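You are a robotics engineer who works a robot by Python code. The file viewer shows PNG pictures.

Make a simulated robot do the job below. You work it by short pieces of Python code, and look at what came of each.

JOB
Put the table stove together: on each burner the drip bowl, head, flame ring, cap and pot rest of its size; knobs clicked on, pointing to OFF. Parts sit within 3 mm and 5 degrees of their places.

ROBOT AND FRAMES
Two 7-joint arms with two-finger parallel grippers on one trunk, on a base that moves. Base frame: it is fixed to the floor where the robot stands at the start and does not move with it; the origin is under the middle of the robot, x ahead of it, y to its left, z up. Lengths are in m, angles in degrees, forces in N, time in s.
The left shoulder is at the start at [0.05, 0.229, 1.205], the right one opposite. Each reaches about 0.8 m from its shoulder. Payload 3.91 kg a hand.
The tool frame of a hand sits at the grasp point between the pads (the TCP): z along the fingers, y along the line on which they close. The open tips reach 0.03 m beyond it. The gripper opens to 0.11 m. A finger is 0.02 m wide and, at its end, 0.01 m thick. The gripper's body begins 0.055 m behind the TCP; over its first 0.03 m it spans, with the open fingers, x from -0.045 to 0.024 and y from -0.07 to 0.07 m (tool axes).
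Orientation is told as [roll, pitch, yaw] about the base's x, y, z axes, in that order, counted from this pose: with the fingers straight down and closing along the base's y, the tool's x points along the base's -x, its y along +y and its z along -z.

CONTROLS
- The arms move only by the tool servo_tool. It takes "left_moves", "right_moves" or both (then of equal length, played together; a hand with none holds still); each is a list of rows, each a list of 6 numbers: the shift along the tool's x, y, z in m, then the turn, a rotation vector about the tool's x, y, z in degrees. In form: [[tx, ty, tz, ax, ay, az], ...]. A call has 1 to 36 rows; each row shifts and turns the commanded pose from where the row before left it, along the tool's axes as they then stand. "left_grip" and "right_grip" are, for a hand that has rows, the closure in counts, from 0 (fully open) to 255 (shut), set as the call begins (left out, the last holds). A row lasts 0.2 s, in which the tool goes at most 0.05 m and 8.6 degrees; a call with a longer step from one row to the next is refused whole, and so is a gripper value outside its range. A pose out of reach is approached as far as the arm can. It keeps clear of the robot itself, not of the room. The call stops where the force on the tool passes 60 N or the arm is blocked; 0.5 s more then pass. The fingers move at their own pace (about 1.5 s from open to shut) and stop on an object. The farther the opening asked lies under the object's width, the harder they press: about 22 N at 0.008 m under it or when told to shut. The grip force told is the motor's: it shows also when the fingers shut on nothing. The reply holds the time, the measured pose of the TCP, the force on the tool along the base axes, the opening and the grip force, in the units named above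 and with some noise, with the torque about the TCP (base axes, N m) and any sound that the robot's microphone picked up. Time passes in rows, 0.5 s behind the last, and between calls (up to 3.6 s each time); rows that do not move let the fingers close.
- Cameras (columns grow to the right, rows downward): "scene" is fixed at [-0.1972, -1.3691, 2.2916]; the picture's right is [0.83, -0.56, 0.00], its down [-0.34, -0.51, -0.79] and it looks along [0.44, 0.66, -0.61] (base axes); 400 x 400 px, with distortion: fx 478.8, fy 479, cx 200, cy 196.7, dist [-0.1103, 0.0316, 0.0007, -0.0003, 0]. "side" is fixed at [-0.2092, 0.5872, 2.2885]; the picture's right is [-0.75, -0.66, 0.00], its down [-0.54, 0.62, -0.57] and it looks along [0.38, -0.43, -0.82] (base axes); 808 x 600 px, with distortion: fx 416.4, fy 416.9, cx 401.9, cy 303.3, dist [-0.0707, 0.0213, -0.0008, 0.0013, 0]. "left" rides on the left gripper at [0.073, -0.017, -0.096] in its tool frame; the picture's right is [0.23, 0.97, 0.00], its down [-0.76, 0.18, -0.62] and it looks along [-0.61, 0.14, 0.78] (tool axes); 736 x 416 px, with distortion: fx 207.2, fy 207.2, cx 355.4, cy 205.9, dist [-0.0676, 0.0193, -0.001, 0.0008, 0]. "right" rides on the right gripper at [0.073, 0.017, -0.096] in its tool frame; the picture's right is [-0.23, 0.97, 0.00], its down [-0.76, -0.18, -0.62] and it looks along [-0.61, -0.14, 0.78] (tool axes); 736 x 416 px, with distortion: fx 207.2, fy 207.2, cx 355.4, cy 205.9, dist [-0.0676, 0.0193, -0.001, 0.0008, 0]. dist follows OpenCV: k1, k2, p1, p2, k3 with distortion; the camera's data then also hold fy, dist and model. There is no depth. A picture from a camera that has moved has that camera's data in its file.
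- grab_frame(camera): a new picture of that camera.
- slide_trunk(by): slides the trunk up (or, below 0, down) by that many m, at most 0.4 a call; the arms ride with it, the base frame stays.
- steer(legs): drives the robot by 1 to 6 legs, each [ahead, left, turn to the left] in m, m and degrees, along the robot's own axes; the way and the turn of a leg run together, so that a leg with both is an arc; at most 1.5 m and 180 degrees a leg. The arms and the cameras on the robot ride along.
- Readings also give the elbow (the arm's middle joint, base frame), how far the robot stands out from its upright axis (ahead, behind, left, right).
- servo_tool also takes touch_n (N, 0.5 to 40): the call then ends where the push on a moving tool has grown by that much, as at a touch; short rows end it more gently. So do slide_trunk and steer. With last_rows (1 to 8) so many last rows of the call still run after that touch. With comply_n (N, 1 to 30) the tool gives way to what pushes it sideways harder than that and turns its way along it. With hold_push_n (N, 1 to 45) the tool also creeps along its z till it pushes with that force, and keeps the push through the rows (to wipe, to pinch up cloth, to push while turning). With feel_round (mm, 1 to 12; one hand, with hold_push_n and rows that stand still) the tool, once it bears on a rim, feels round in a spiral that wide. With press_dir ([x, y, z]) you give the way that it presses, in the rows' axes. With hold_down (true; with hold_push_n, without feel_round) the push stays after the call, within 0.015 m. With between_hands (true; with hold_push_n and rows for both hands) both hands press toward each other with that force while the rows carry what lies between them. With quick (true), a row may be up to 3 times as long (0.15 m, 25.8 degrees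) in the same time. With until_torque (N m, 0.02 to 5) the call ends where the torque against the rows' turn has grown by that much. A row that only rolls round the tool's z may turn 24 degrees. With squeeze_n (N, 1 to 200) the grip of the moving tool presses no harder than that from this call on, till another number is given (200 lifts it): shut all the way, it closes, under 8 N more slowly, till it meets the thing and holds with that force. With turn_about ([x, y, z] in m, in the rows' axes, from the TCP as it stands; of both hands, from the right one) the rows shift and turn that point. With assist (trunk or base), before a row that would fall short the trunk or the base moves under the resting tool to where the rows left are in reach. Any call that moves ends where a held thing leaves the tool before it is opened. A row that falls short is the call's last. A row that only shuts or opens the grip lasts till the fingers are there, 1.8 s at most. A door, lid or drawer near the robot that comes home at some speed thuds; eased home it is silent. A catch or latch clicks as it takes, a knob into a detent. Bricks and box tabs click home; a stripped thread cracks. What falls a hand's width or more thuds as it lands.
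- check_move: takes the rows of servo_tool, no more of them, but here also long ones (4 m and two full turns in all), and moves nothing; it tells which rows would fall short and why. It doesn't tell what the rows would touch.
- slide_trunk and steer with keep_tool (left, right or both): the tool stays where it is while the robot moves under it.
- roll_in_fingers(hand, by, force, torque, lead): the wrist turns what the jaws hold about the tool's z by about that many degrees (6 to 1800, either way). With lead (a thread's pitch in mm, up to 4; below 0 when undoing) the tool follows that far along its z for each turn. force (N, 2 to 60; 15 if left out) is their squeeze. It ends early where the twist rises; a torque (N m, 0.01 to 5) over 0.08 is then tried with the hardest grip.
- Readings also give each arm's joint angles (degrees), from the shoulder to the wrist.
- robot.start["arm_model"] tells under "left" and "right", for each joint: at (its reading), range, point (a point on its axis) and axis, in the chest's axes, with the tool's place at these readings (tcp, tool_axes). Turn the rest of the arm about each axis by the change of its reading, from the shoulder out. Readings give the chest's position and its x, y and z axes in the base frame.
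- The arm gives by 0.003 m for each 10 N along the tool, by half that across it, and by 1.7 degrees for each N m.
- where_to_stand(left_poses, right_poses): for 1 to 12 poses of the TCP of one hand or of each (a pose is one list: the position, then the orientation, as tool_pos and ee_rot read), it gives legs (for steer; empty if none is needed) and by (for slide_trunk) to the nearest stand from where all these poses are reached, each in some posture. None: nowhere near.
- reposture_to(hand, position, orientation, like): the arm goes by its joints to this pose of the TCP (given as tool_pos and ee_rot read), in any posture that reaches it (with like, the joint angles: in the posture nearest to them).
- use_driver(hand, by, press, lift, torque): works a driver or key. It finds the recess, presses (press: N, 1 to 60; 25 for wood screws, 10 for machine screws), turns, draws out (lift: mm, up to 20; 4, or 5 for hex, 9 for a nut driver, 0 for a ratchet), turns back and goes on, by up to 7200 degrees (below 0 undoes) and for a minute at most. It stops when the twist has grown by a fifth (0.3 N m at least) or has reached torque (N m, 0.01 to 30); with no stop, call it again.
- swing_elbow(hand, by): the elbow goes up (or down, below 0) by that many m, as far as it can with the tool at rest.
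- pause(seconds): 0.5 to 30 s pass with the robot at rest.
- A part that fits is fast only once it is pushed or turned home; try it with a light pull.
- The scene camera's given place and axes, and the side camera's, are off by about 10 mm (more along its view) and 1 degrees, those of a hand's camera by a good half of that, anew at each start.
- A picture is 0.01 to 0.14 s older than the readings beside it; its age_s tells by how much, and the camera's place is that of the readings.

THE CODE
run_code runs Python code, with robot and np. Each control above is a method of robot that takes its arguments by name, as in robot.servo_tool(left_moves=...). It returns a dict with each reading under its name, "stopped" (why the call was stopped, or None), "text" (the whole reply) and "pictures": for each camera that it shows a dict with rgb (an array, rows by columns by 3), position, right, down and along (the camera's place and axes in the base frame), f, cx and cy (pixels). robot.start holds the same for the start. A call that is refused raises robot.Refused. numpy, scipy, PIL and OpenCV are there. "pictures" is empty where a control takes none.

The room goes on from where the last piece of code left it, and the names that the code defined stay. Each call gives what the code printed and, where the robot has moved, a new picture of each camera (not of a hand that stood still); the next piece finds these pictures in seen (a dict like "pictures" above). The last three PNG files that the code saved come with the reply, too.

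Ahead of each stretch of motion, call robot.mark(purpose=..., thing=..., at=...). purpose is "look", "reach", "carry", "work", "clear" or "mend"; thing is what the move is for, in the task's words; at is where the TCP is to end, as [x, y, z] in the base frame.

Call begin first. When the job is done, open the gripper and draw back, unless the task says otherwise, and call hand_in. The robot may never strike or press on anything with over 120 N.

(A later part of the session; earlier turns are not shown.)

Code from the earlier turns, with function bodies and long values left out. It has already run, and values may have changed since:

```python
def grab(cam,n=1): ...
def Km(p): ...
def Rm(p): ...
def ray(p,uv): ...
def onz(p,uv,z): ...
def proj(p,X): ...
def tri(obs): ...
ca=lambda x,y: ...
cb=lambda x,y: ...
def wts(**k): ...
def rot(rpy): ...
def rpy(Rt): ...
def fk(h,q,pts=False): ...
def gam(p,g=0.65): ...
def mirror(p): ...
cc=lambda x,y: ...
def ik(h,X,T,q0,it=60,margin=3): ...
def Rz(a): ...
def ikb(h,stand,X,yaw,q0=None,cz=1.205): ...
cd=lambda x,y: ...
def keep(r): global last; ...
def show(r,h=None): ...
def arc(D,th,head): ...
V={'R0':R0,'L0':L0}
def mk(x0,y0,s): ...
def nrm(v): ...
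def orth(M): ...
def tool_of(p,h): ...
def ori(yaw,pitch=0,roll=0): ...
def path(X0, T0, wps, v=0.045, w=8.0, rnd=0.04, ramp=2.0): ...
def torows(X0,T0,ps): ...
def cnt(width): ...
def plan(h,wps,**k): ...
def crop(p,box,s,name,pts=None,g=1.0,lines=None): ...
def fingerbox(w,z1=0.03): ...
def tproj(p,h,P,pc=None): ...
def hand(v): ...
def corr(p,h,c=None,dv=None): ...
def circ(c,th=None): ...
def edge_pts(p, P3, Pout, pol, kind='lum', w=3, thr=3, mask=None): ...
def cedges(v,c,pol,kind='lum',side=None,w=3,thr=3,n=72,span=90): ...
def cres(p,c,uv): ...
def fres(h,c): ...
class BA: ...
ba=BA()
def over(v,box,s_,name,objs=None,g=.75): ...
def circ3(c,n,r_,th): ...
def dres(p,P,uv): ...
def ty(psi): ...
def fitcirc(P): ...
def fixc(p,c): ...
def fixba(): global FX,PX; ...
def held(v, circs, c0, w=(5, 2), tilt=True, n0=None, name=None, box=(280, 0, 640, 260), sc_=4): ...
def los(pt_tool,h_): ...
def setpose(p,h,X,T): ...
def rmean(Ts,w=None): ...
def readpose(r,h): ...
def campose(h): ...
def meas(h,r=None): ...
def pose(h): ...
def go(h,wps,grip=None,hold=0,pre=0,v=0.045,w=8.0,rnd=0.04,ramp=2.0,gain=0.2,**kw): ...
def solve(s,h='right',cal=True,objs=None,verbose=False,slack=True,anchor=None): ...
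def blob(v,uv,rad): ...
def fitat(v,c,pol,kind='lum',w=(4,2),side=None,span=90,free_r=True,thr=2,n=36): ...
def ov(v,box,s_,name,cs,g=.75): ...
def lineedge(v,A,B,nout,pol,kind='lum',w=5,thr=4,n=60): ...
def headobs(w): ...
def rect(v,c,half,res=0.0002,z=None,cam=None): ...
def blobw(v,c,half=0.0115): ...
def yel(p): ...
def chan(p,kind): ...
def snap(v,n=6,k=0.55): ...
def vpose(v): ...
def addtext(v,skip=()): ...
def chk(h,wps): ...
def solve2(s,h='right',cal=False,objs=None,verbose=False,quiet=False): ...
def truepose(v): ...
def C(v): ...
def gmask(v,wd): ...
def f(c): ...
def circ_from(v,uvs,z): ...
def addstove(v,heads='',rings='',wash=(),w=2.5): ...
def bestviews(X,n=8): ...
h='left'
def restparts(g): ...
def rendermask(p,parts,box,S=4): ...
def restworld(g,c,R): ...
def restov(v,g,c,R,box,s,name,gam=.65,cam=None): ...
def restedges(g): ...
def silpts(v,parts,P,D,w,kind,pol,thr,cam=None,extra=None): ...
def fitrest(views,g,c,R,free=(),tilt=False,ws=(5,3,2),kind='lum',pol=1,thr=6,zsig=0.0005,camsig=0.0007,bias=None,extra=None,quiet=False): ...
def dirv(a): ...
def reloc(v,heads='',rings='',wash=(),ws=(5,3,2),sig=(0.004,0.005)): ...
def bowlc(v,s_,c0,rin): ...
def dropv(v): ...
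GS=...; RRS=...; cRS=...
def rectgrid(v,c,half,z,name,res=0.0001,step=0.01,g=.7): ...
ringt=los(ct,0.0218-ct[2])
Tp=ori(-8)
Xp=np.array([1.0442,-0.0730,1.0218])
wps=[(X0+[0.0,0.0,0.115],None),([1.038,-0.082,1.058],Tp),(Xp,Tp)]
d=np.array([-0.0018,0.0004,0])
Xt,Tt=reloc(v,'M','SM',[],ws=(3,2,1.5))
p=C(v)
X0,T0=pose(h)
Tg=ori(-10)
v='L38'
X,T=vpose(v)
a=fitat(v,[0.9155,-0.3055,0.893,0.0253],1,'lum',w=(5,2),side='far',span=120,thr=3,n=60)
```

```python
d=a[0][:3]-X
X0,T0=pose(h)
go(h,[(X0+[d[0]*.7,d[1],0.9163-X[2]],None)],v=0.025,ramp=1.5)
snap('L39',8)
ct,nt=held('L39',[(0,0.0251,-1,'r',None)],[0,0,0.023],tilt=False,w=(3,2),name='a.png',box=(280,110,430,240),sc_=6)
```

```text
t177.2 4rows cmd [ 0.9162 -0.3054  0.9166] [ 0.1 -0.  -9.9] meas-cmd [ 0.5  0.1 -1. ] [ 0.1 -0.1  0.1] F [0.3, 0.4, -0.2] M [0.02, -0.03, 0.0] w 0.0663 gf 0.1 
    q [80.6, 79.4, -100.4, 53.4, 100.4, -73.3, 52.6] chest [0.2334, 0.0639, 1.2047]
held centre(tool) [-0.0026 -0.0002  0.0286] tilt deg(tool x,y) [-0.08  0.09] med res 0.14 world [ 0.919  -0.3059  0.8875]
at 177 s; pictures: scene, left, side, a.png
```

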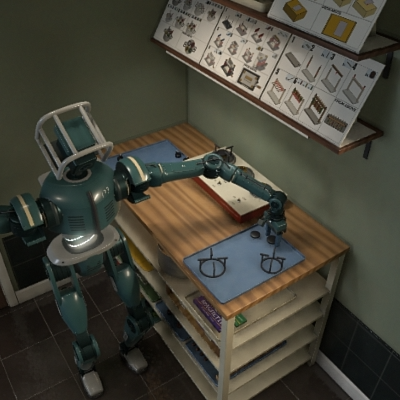

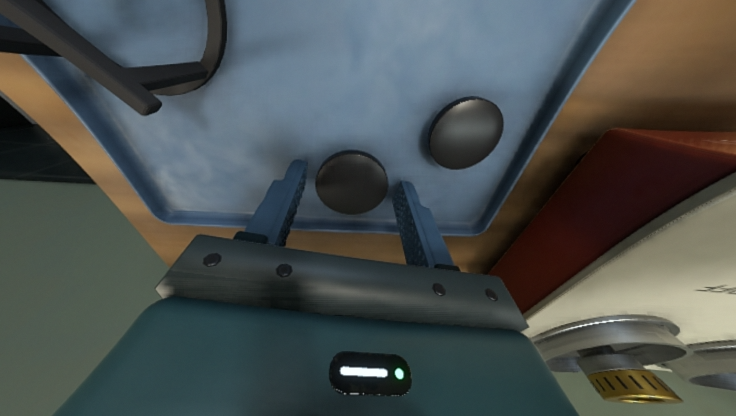

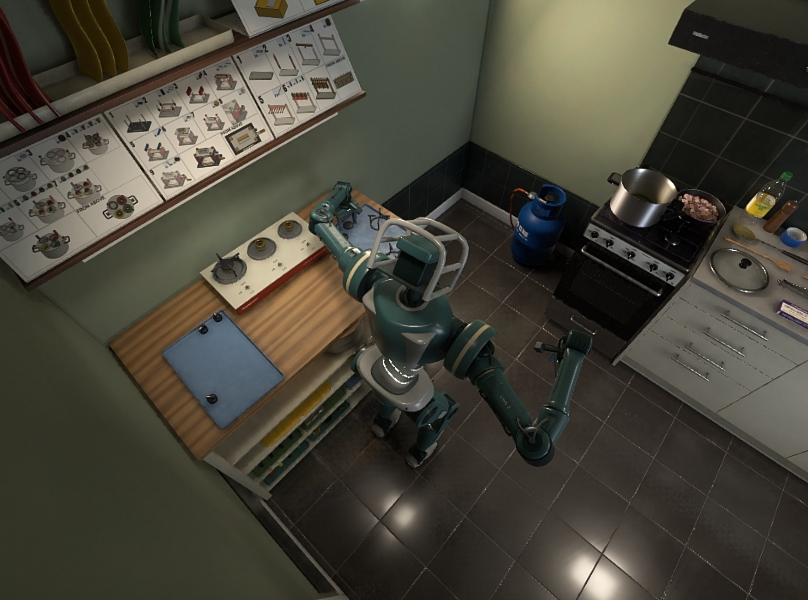

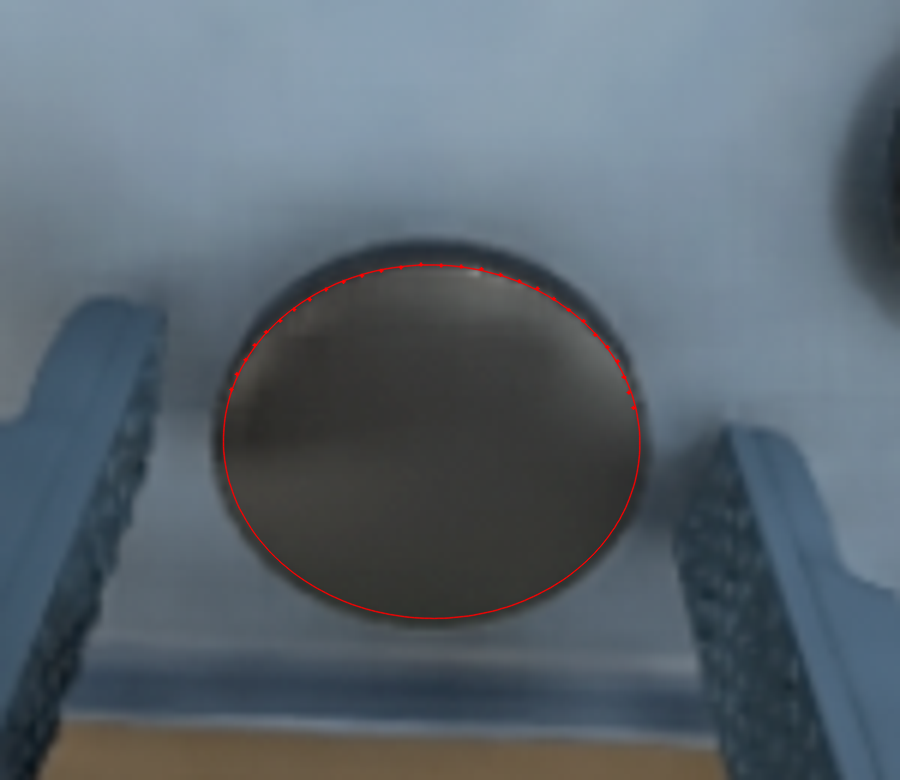

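```python
capc=lambda r_:[(0,r_,1,'lum',('far',95)),(-0.005,r_,1,'lum',('near',70))]
held('L12',capc(0.0288),[0,0,0.023],tilt=False,w=(3,2))
held('L39',capc(0.0253),[0,0,0.023],tilt=False,w=(3,2))
go(h,[],grip=255,hold=1)
snap('L40',8)
ct,nt=held('L40',capc(0.0253),[0,0,0.023],tilt=False,w=(3,2),name='a.png',box=(280,110,430,240),sc_=6)
capt=los(ct,0.0228-ct[2]);print(capt)
Xt,Tt=reloc('L31','MS','SM',[],ws=(3,2,1.5))
for vv,s_,r_ in(('L31','M',0.0152),('L37','S',0.0117)):
    if vv=='L37':ba.DD[vv]=np.r_[-0.002,-0.0007,-0.0015,0,0,0];reloc(vv,'MS','SM',[],ws=(3,2,1.5))
    hc=ba.c('H'+s_,'dark');print(hc)
    fitat(vv,[hc[0],hc[1],0.9853,r_+0.0079],-1,'r',w=(3,2),side='far',span=120,n=60)
    bowlc(vv,s_,hc,{'M':0.0547,'S':0.0467}[s_])
```

```text
held centre(tool) [0.0007 0.0002 0.0227] tilt deg(tool x,y) [-0.09 -0.17] med res 0.13 world [ 0.6052 -0.4261  0.8937]
held centre(tool) [ 0.0002 -0.0008  0.0235] tilt deg(tool x,y) [-0.08  0.09] med res 0.08 world [ 0.9162 -0.3061  0.8927]
t178.2 1rows cmd [ 0.9162 -0.3054  0.9166] [ 0.1 -0.  -9.9] meas-cmd [-1.   0.2  0.3] [ 0.1 -0.1  0.1] F [0.0, 0.0, 0.4] M [-0.01, 0.01, -0.01] w 0.0498 gf 22.4 
    q [80.7, 79.5, -100.2, 53.5, 100.3, -73.5, 52.7] chest [0.2334, 0.0638, 1.2047]
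held centre(tool) [-0.     -0.      0.0236] tilt deg(tool x,y) [-0.08  0.11] med res 0.07 world [ 0.9157 -0.3053  0.8931]
[ 0.0005098  -0.00013011  0.0228    ]
[('OFF1', [-0.5, 3.6])]
[('OFF1', [-0.5, 0.2])]
[('OFF1', [-0.4, 0.2])]
   L31 HM dark 30 mean 0.09 rms 0.24
   L31 HS dark 30 mean -0.07 rms 0.28
   L31 bS ring 46 mean 0.04 rms 0.13
   L31 bM ring 46 mean -0.40 rms 0.30
   L31 OFF1 [ 0.4 -0.2]
L31 offset [-2.5 -0.7 -0.7] [-0.06 -0.12 -0.06]
tool [1.0453 0.081  1.0548] [  0.05  -0.13 -10.22] CMD [ 0.9162 -0.3054  0.9166]
[1.04641459 0.08015266 0.97768985 0.01033855]
circle [1.0457 0.0799 0.9853 0.0221] 18 med res 0.12
L31 M [1.0457 0.082  0.962  0.0547] 38 0.06
[('OFF2', [0.4, 0.7])]
[('OFF2', [-0.1, 0.1])]
[('OFF2', [-0.1, 0.1])]
   L37 HM dark 24 mean 0.29 rms 0.36
   L37 HS dark 30 mean 0.08 rms 0.14
   L37 bS ring 41 mean -0.14 rms 0.37
   L37 bM ring 46 mean 0.04 rms 0.16
   L37 OFF2 [ 0.  -0.1]
L37 offset [-2.4 -0.3 -3.1] [ 0.15 -0.12  0.09]
tool [ 1.0398 -0.0726  1.0463] [ 0.06 -0.09 -7.98] CMD [ 0.9162 -0.3054  0.9166]
[ 1.04102025 -0.07359366  0.97819078  0.00681041]
circle [ 1.0432 -0.073   0.9853  0.0195] 33 med res 0.24
L37 S [ 1.0425 -0.0735  0.962   0.0466] 46 0.05
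at 178 s; pictures: scene, left, side, a.png
```

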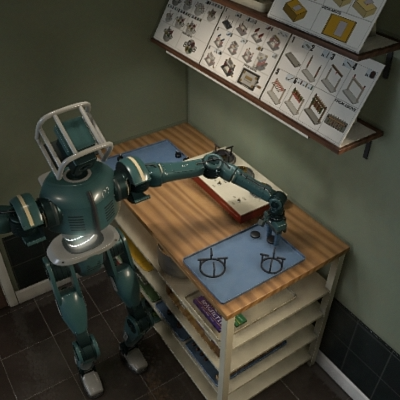

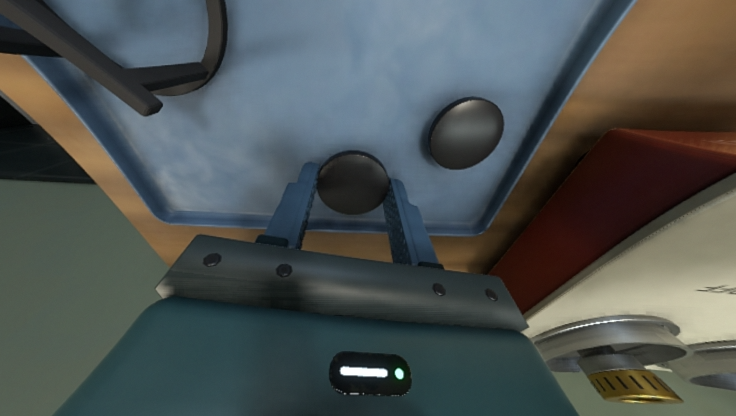

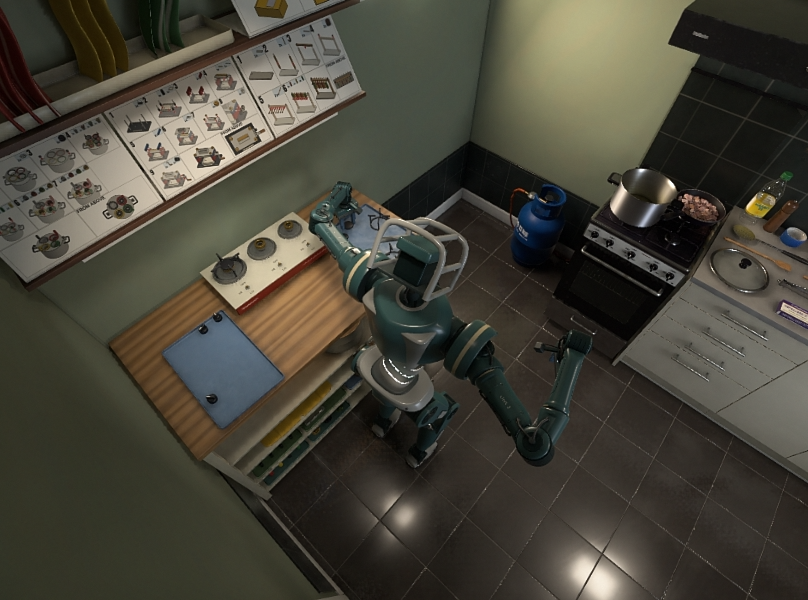

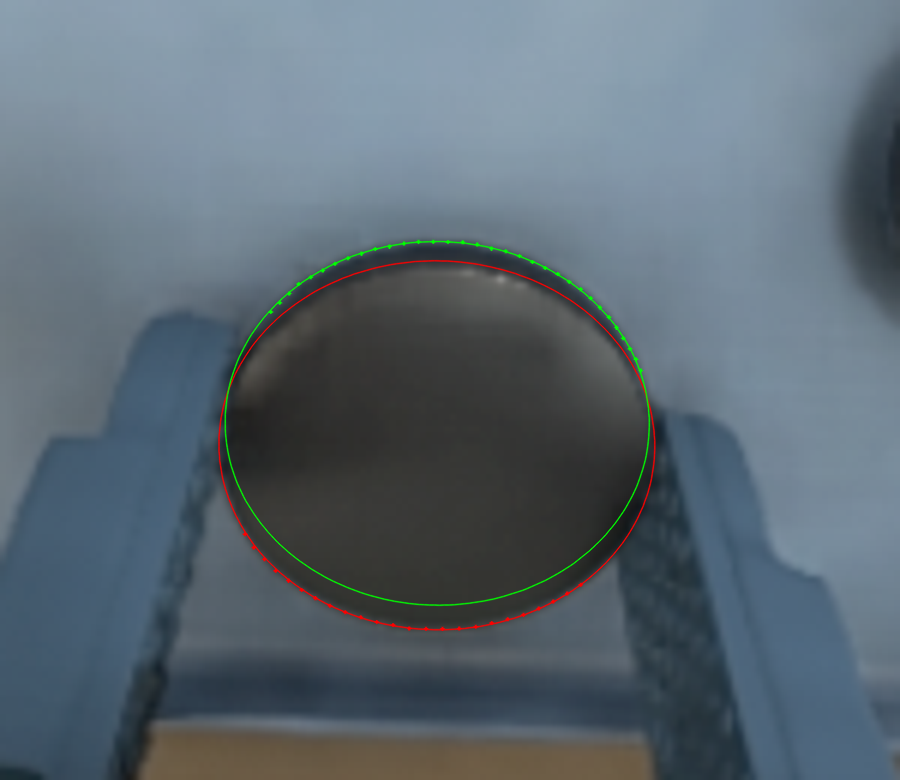

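```python
capt=np.array([0.0003,-0.0001,0.023])
X0,T0=pose(h);Tp=ori(-10)
Xp=np.array([1.0485,0.0808,1.029])
wps=[(X0+[0.002,0.002,0.08],None),([0.945,-0.21,1.062],None),([1.043,0.068,1.066],Tp),(Xp,Tp)]
print(chk(h,wps))
robot.mark(purpose='carry',thing='medium cap',at=[1.046,0.080,1.016])
go(h,wps,rnd=0.03,hold=1)
snap('L41',8);v='L41'
ba.DD[v]=np.r_[-0.0022,-0.0007,-0.0015,0,0,0]
Xt,Tt=reloc(v,'S','SM',[],ws=(3,2,1.5));print('cap',Xt+Tt@capt,'meas',meas(h)[0])
p=C(v)
crop(V[v],(290,100,420,230),8,'a.png',g=.65,lines=[proj(p,circ(np.r_[Xt+Tt@capt,0.0253])),proj(p,circ([1.046,0.0798,0.9853,0.0229])),proj(p,circ([1.046,0.0798,0.9715,0.0229]))])
```

```text
every row is in reach
t181.5 15rows cmd [1.0486 0.0809 1.0287] [  0.  -0. -10.] meas-cmd [ 0.4  0.6 -1.5] [-0.  -0.   0.2] F [0.0, 0.4, -0.6] M [0.01, 0.01, 0.0] w 0.0498 gf 21.7 
    q [97.7, 114.9, -83.1, 38.2, 77.1, -96.0, 2.5] chest [0.2333, 0.064, 1.2041]
[('OFF1', [0.5, -1.2])]
[('OFF1', [-0.1, 0.2])]
[('OFF1', [-0.1, 0.2])]
   L41 HS dark 20 mean 0.18 rms 0.27
   L41 bS ring 46 mean 0.09 rms 0.19
   L41 bM ring 46 mean -0.27 rms 0.40
   L41 OFF1 [ 0.1 -0.3]
L41 offset [-1.9 -0.3 -1.8] [-0.01 -0.04 -0.1 ]
tool [1.0469 0.0809 1.0263] [ 0.   -0.06 -9.99] CMD [1.0486 0.0809 1.0287]
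cap [1.0465838  0.08085924 1.00328509] meas [1.04887659 0.08138738 1.02749806]
at 182 s; pictures: scene, left, side, a.png
```

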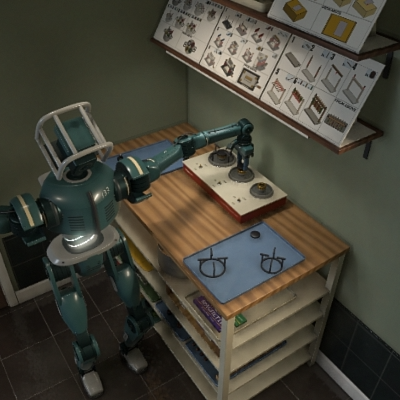

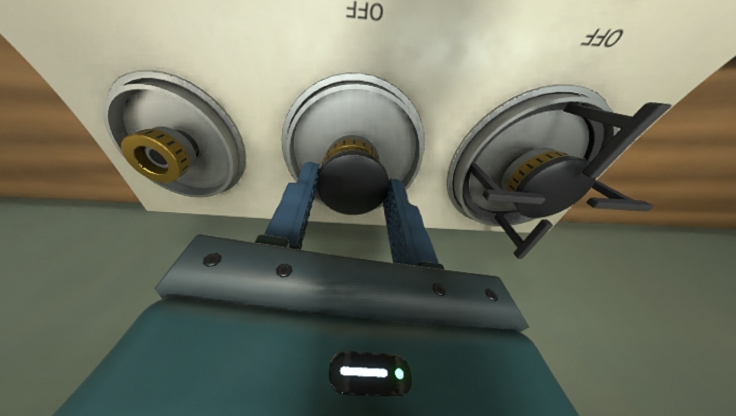

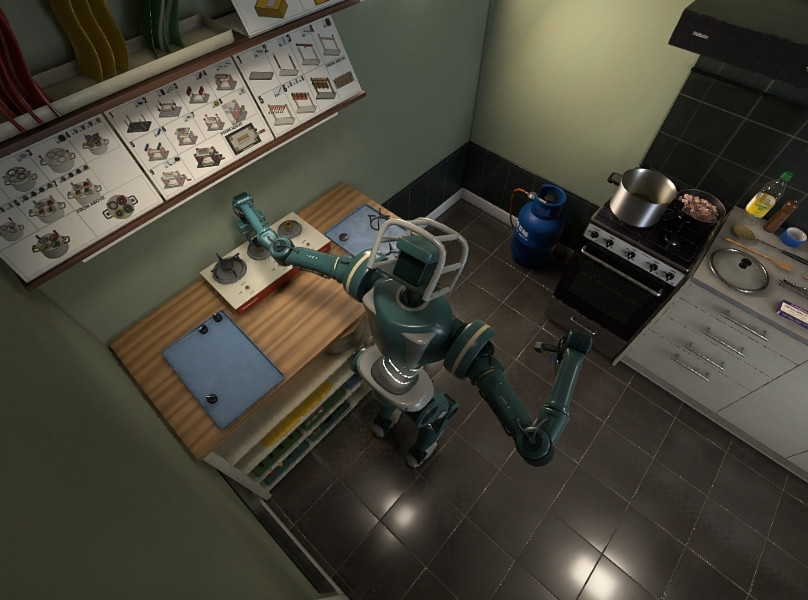

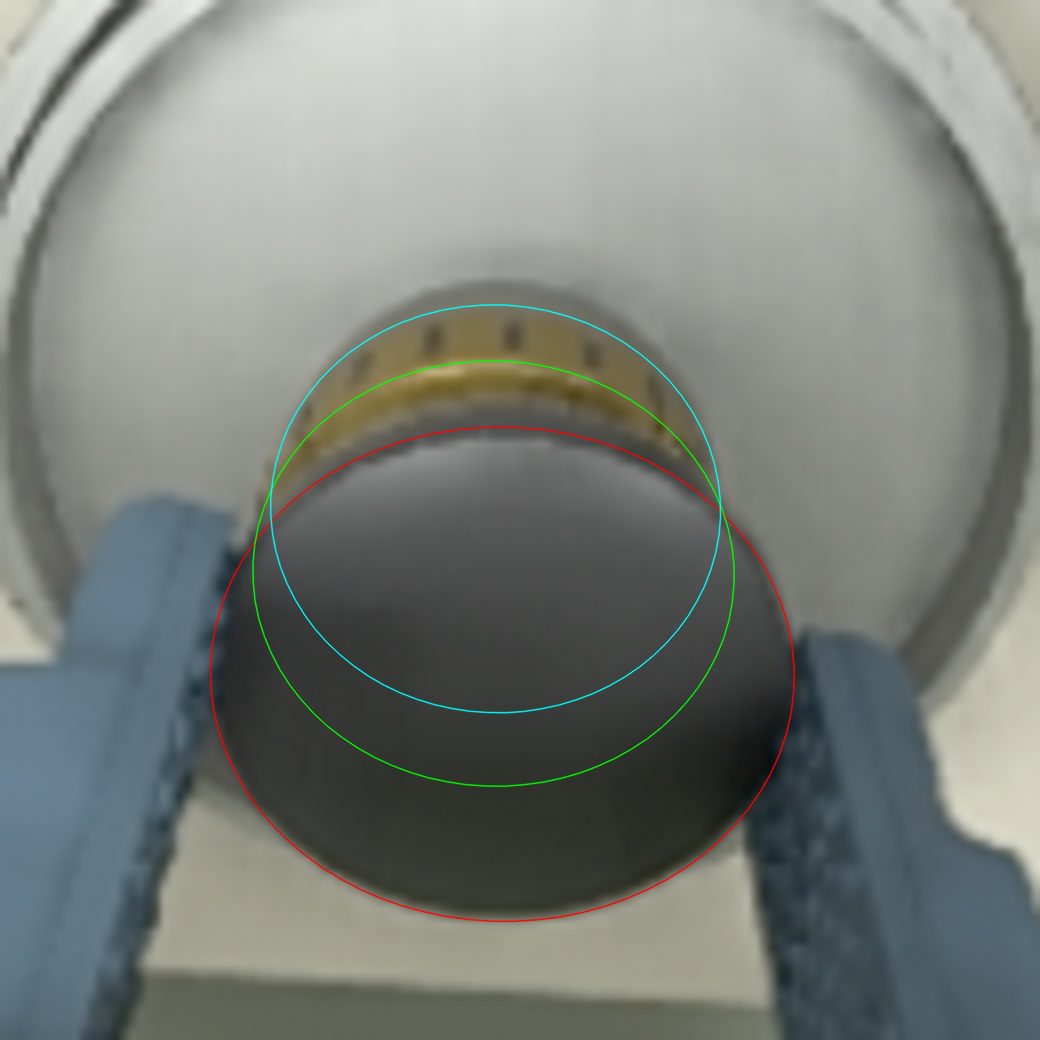

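```python
X0,T0=pose(h);d=np.array([-0.0002,-0.0004,0])
go(h,[(X0+d+[0,0,-0.002],None),(X0+d+[0,0,-0.019],None)],v=0.004,ramp=0,rnd=0.001,touch_n=5)
snap('L42',8);v='L42'
ba.DD[v]=np.r_[-0.0022,-0.0007,-0.0015,0,0,0]
Xt,Tt=reloc(v,'S','SM',[],ws=(3,2,1.5));print('cap',Xt+Tt@capt,'meas',meas(h)[0])
p=C(v)
crop(V[v],(290,100,420,230),8,'a.png',g=.65,lines=[proj(p,circ(np.r_[Xt+Tt@capt,0.0253])),proj(p,circ([1.046,0.0798,0.9853,0.0229])),proj(p,circ([1.046,0.0798,0.9715,0.0229]))])
```

```text
t183.0 5rows cmd [1.0484 0.0805 1.0166] [  0.  -0. -10.] meas-cmd [ 0.5  1.1 -0. ] [ 0.  -0.1  0.1] F [0.6, -0.2, 0.6] M [0.03, -0.01, -0.03] w 0.0498 gf 21.8 
    q [99.6, 115.1, -85.9, 38.5, 77.4, -94.7, 2.7] chest [0.2332, 0.0639, 1.204]
    ["stopped in row 5 (left hand): the force on the tool changed by as much as was asked; the commanded pose now lies on the row's line, as far along as the tool got"]
[('OFF1', [2.0, -1.9])]
[('OFF1', [0.2, -0.1])]
[('OFF1', [0.7, -0.5])]
   L42 HS dark 19 mean 0.10 rms 0.29
   L42 bS ring 46 mean 0.06 rms 0.14
   L42 bM ring 45 mean -0.12 rms 0.36
   L42 OFF1 [0.1 0. ]
L42 offset [-1.5 -0.8 -2. ] [-0.1   0.02 -0.14]
tool [1.0471 0.0803 1.0147] [ -0.08  -0.07 -10.02] CMD [1.0484 0.0805 1.0166]
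cap [1.04680347 0.08019108 0.99169852] meas [1.04883742 0.08159506 1.0166488 ]
at 183 s; pictures: scene, left, side, a.png
```

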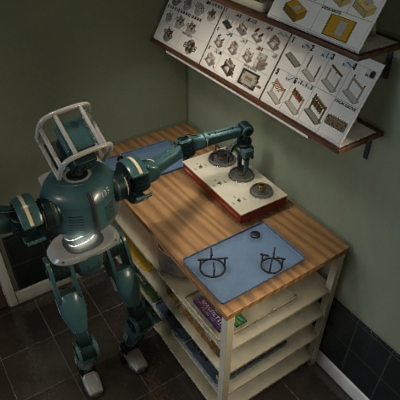

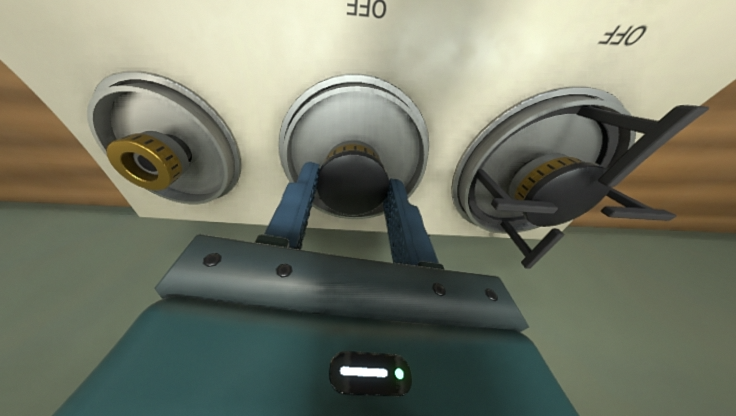

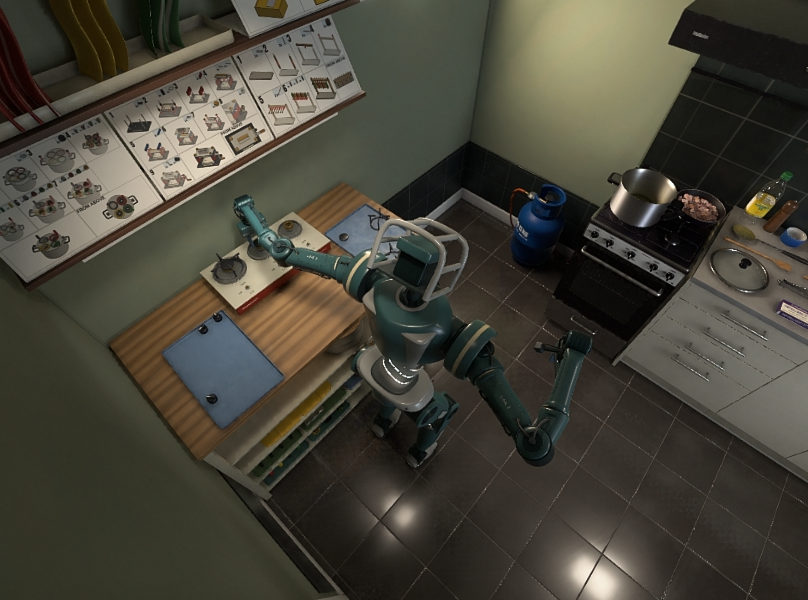

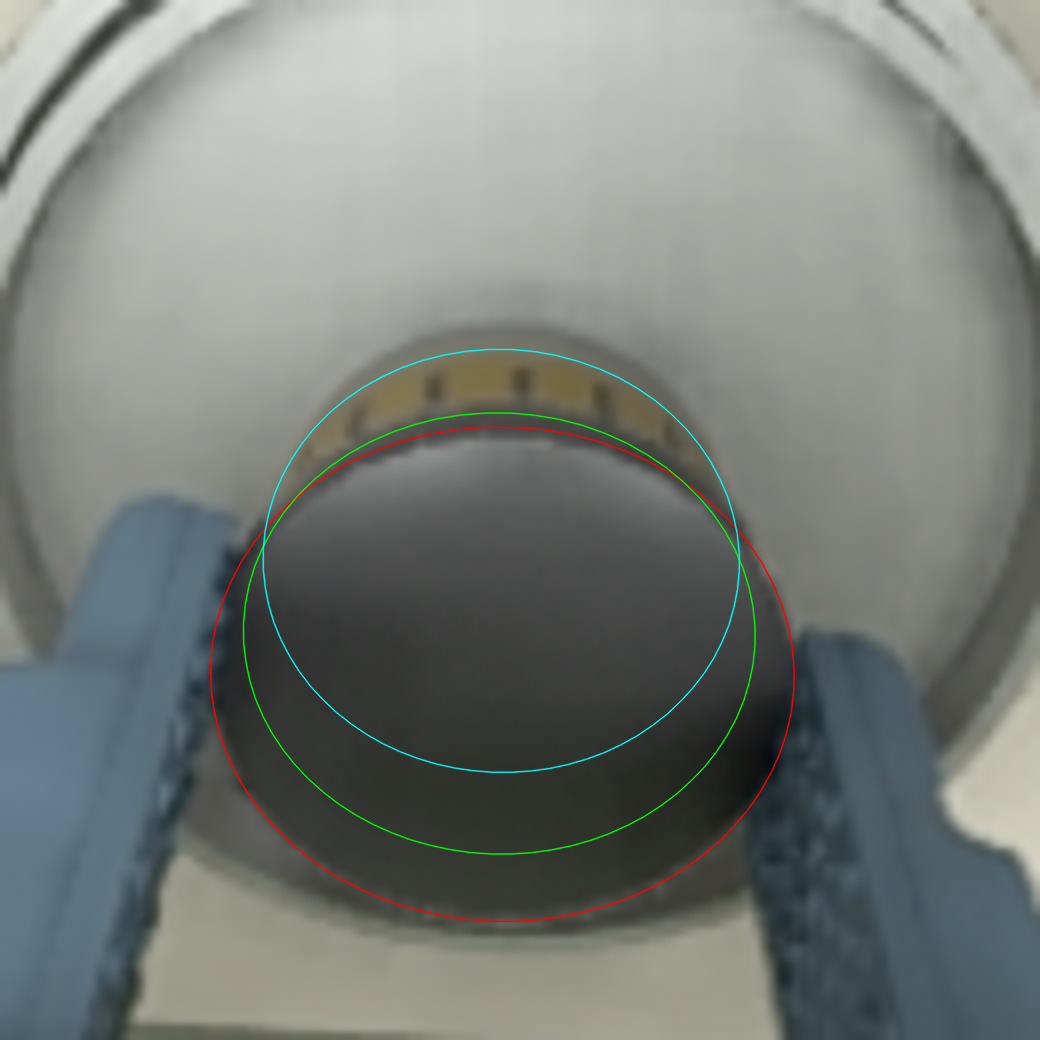

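```python
X0,T0=pose(h)
robot.mark(purpose='clear',thing='medium cap',at=(X0+[0,0,.04]).tolist())
go(h,[(X0+[0,0,.04],None)],grip=cnt(0.062),pre=2,ramp=1.5)
snap('L43',8)
crop(V['L43'],(280,60,430,210),6,'b.png',g=.7)
robot.mark(purpose='reach',thing='small cap',at=[0.8765,-0.238,0.9165])
Tg=ori(-12)
go(h,[([0.886,-0.221,1.035],Tg),([0.8770,-0.2380,0.962],Tg)],grip=cnt(0.056),rnd=0.03)
snap('L44',8);v='L44';X,T=vpose(v);print(X)
a=fitat(v,[0.877,-0.238,0.893,0.022],1,'lum',w=(5,2),side='far',span=120,thr=3,n=60)
ov(v,(240,70,440,220),6,'a.png',[a])
```

```text
t184.7 5rows cmd [1.0484 0.0803 1.0567] [ 0.  -0.  -9.9] meas-cmd [ 0.3 -0.9  0.3] [-0.  -0.   0.2] F [0.1, 0.4, 0.0] M [0.03, -0.02, 0.0] w 0.0616 gf 0.2 
    q [92.8, 114.0, -75.9, 37.8, 76.0, -99.2, 2.4] chest [0.2335, 0.0639, 1.2041]
t187.5 12rows cmd [ 0.8769 -0.238   0.962 ] [  0.   0. -12.] meas-cmd [-0.7 -0.  -0.2] [ 0.   0.  -0.1] F [-0.4, -0.3, 0.1] M [0.0, -0.01, -0.03] w 0.0557 gf 0.1 
    q [95.1, 98.4, -103.7, 82.0, 90.5, -81.4, 61.5] chest [0.2334, 0.0639, 1.2048]
[ 0.87656243 -0.23802806  0.96185721]
circle [ 0.8753 -0.2394  0.893   0.022 ] 40 med res 0.12
at 187 s; pictures: scene, left, side, b.png, a.png
```

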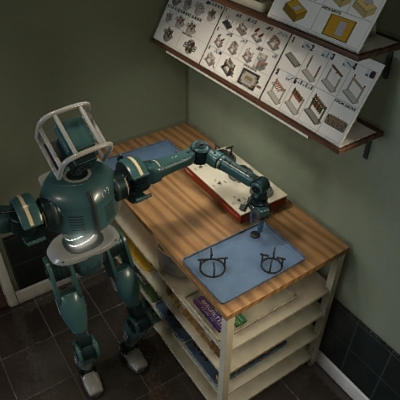

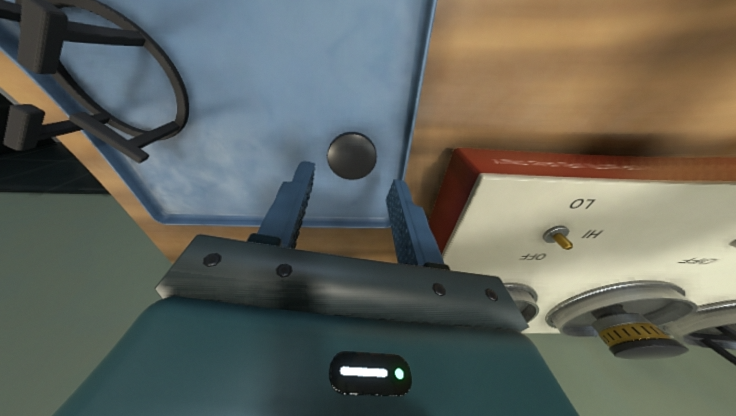

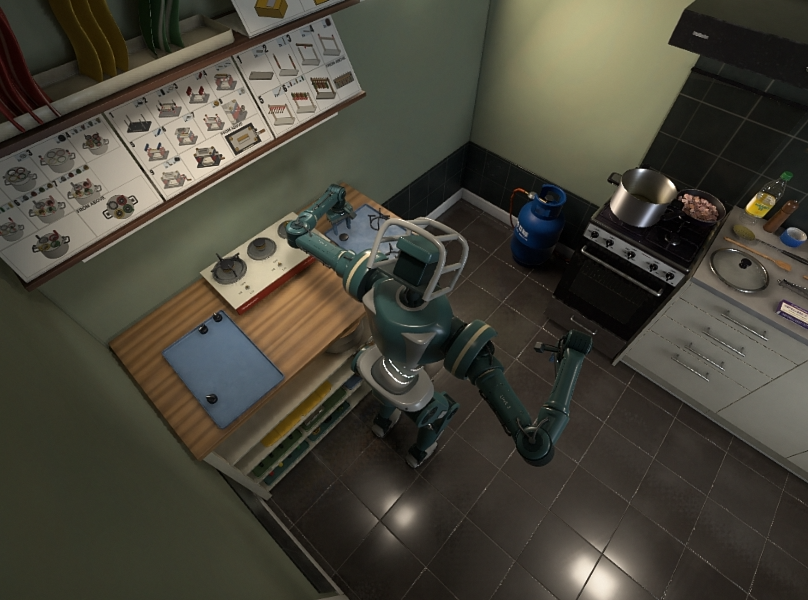

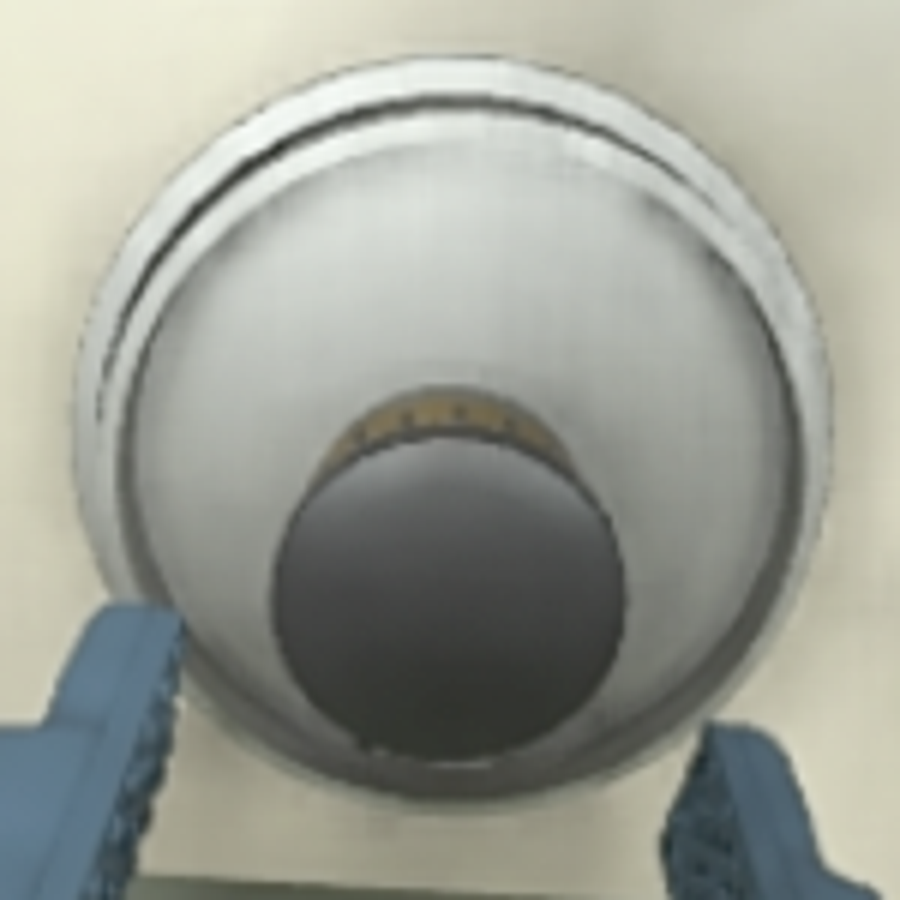

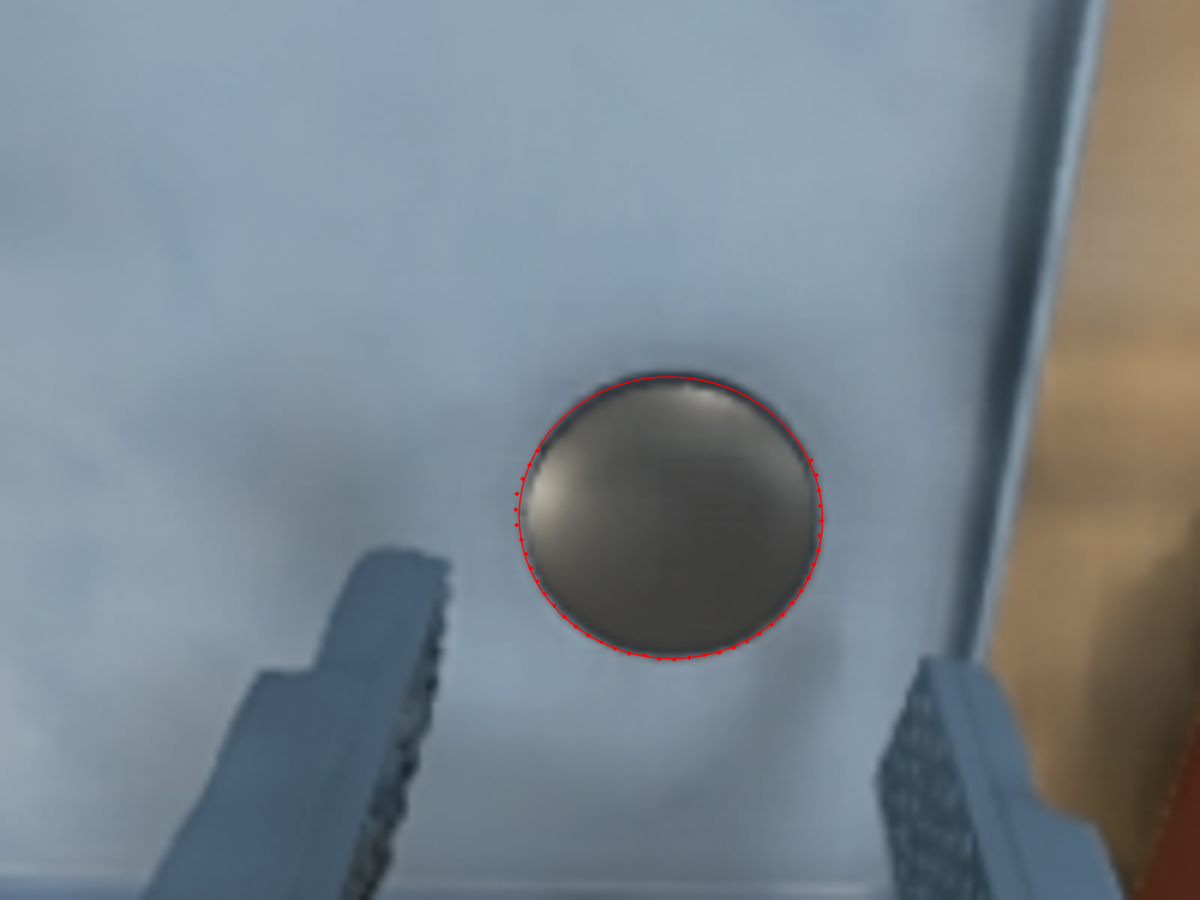

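```python
d=a[0][:3]-X
X0,T0=pose(h)
go(h,[(X0+[d[0],d[1],0.9163-X[2]],None)],v=0.025,ramp=1.5)
snap('L45',8)
ct,nt=held('L45',capc(0.0218),[0,0,0.023],tilt=False,w=(3,2),name='a.png',box=(280,110,430,240),sc_=6)
```

```text
t188.5 4rows cmd [ 0.8756 -0.2392  0.9165] [  0.   0. -12.] meas-cmd [-0.2  0.9  0.4] [ 0.   0.1 -0. ] F [0.1, 0.0, -0.3] M [0.0, 0.03, 0.0] w 0.0557 gf 0.1 
    q [90.6, 96.1, -108.8, 79.9, 93.3, -72.1, 61.1] chest [0.2334, 0.0639, 1.2048]
held centre(tool) [-0.0007  0.0006  0.0256] tilt deg(tool x,y) [0.11 0.01] med res 0.06 world [ 0.8763 -0.2384  0.8911]
at 189 s; pictures: scene, left, side, a.png
```

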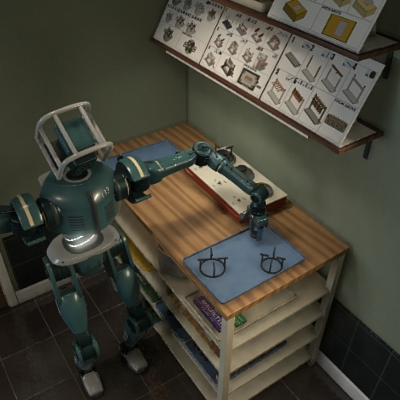

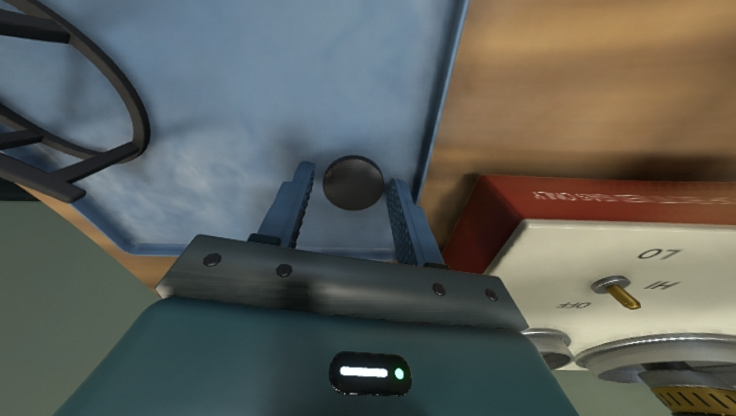

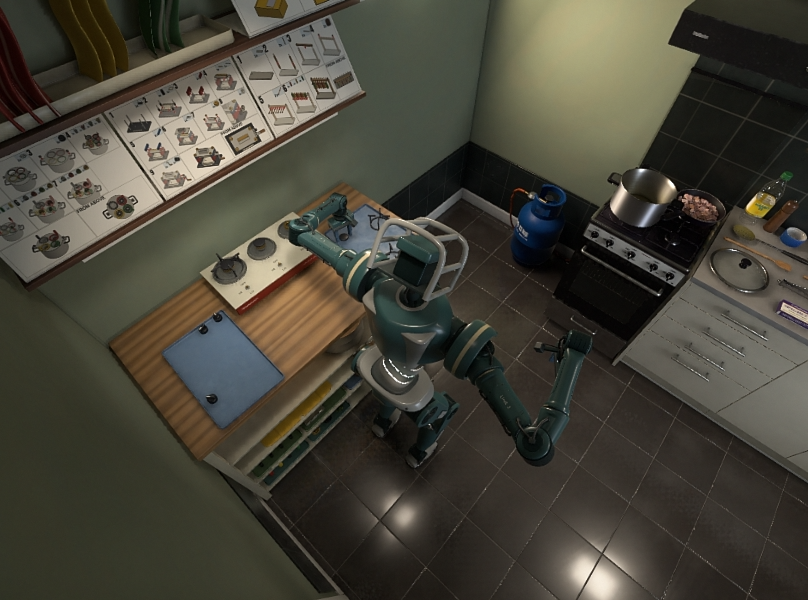

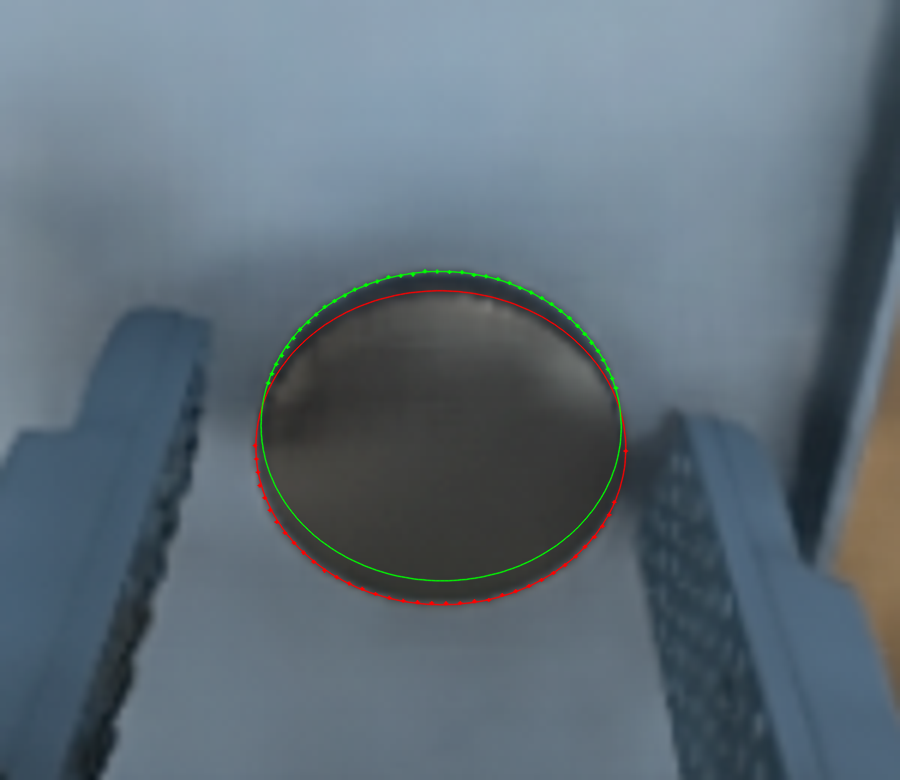

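```python
for vv in('L45','L44','L40','L38','L28'):
    g2,c2,R2=fitrest([vv],GS,cRS,RRS,ws=(8,5,3,2),zsig=0.01)
print(vpose('L45')[0])
```

```text
c [ 0.8181 -0.4168  0.8783] rpy [ 0.   -0.   38.52] {} n [133] med 0.12 bias 0.15 dv [[0.0, -0.0, -0.0]]
c [ 0.818  -0.4171  0.8794] rpy [ 0.   -0.   38.88] {} n [194] med 0.11 bias -0.04 dv [[-0.0, 0.0, -0.0]]
c [ 0.8172 -0.4155  0.8817] rpy [ 0.   -0.   41.73] {} n [60] med 0.11 bias -0.15 dv [[0.0, 0.0, 0.0]]
c [ 0.8178 -0.4153  0.8813] rpy [ 0.   -0.   38.81] {} n [107] med 0.13 bias -0.11 dv [[-0.0, -0.0, 0.0]]
c [ 0.8177 -0.4161  0.8811] rpy [ 0.   -0.   39.14] {} n [172] med 0.11 bias -0.05 dv [[0.0, -0.0, 0.0]]
[ 0.87550279 -0.2388081   0.91667213]
at 189 s; pictures: none, as the robot has not moved
```

```python
X0,T0=pose(h)
go(h,[(X0+T0@np.array([-0.0003,0.0004,0.002]),None)],v=0.01,ramp=0)
go(h,[],grip=255,hold=1)
snap('L46',8)
ct,nt=held('L46',capc(0.0218),[0,0,0.023],tilt=False,w=(3,2),name='a.png',box=(280,110,430,240),sc_=6)
g2,c2,R2=fitrest(['L46'],GS,cRS,RRS,ws=(8,5,3,2),zsig=0.01)
for vv in('L37','L36','L41','L42','L43'):
    if vv=='L43':ba.DD[vv]=np.r_[-0.002,-0.0007,-0.0015,0,0,0];reloc(vv,'S','SM',[],ws=(3,2,1.5))
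    X,T=vpose(vv);Xt,Tt=truepose(vv)
    a=fitat(vv,[1.041,-0.0735,0.9853,0.0196],-1,'y',w=(3,2),side='far',span=100,n=60,free_r=False)
ov('L37',(320,120,390,190),12,'b.png',[([1.041,-0.0735,0.9853,0.0196],None),([1.041,-0.0735,0.9853,0.0117],None),([1.041,-0.0735,0.9715,0.0196],None)])
```

```text
t189.0 1rows cmd [ 0.8757 -0.2388  0.9145] [ -0.   0. -12.] meas-cmd [-1.1  0.4 -0. ] [-0.1  0.  -0.1] F [0.1, -0.2, -0.6] M [0.02, -0.02, -0.02] w 0.0557 gf 0.0 
    q [90.4, 96.0, -109.0, 79.9, 93.4, -71.7, 61.1] chest [0.2334, 0.0638, 1.2048]
t190.1 1rows cmd [ 0.8757 -0.2388  0.9145] [ -0.   0. -12.] meas-cmd [-1.   0.3 -0. ] [-0.   0.  -0.1] F [-0.2, -0.1, -0.5] M [-0.01, 0.0, 0.02] w 0.0428 gf 21.7 
    q [90.4, 96.0, -109.0, 79.8, 93.4, -71.7, 61.1] chest [0.2333, 0.0639, 1.2048]
held centre(tool) [-0.001  -0.0001  0.0216] tilt deg(tool x,y) [ 0.05 -0.04] med res 0.05 world [ 0.8761 -0.2389  0.8929]
c [ 0.8178 -0.417   0.8804] rpy [ 0.   -0.   38.65] {} n [128] med 0.13 bias 0.16 dv [[0.0, 0.0, -0.0]]
circle [ 1.0404 -0.0734  0.9853  0.0196] 33 med res 0.07
circle [ 1.0405 -0.0733  0.9853  0.0196] 18 med res 0.13
circle [ 1.0404 -0.0735  0.9853  0.0196] 33 med res 0.21
circle [ 1.0403 -0.0734  0.9853  0.0196] 33 med res 0.12
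[('OFF1', [1.7, -1.5])]
[('OFF1', [-0.1, 0.3])]
[('OFF1', [-0.1, 0.3])]
   L43 HS dark 30 mean 0.39 rms 0.37
   L43 bS ring 46 mean 0.01 rms 0.17
   L43 bM ring 46 mean -0.27 rms 0.37
   L43 OFF1 [ 0.1 -0.3]
L43 offset [-1.2 -1.3 -2.5] [ 0.15 -0.03 -0.08]
tool [1.0473 0.0786 1.0543] [ 0.16 -0.02 -9.94] CMD [ 0.8757 -0.2388  0.9145]
circle [ 1.0407 -0.0742  0.9853  0.0196] 33 med res 0.10
at 190 s; pictures: scene, left, side, a.png, b.png
```

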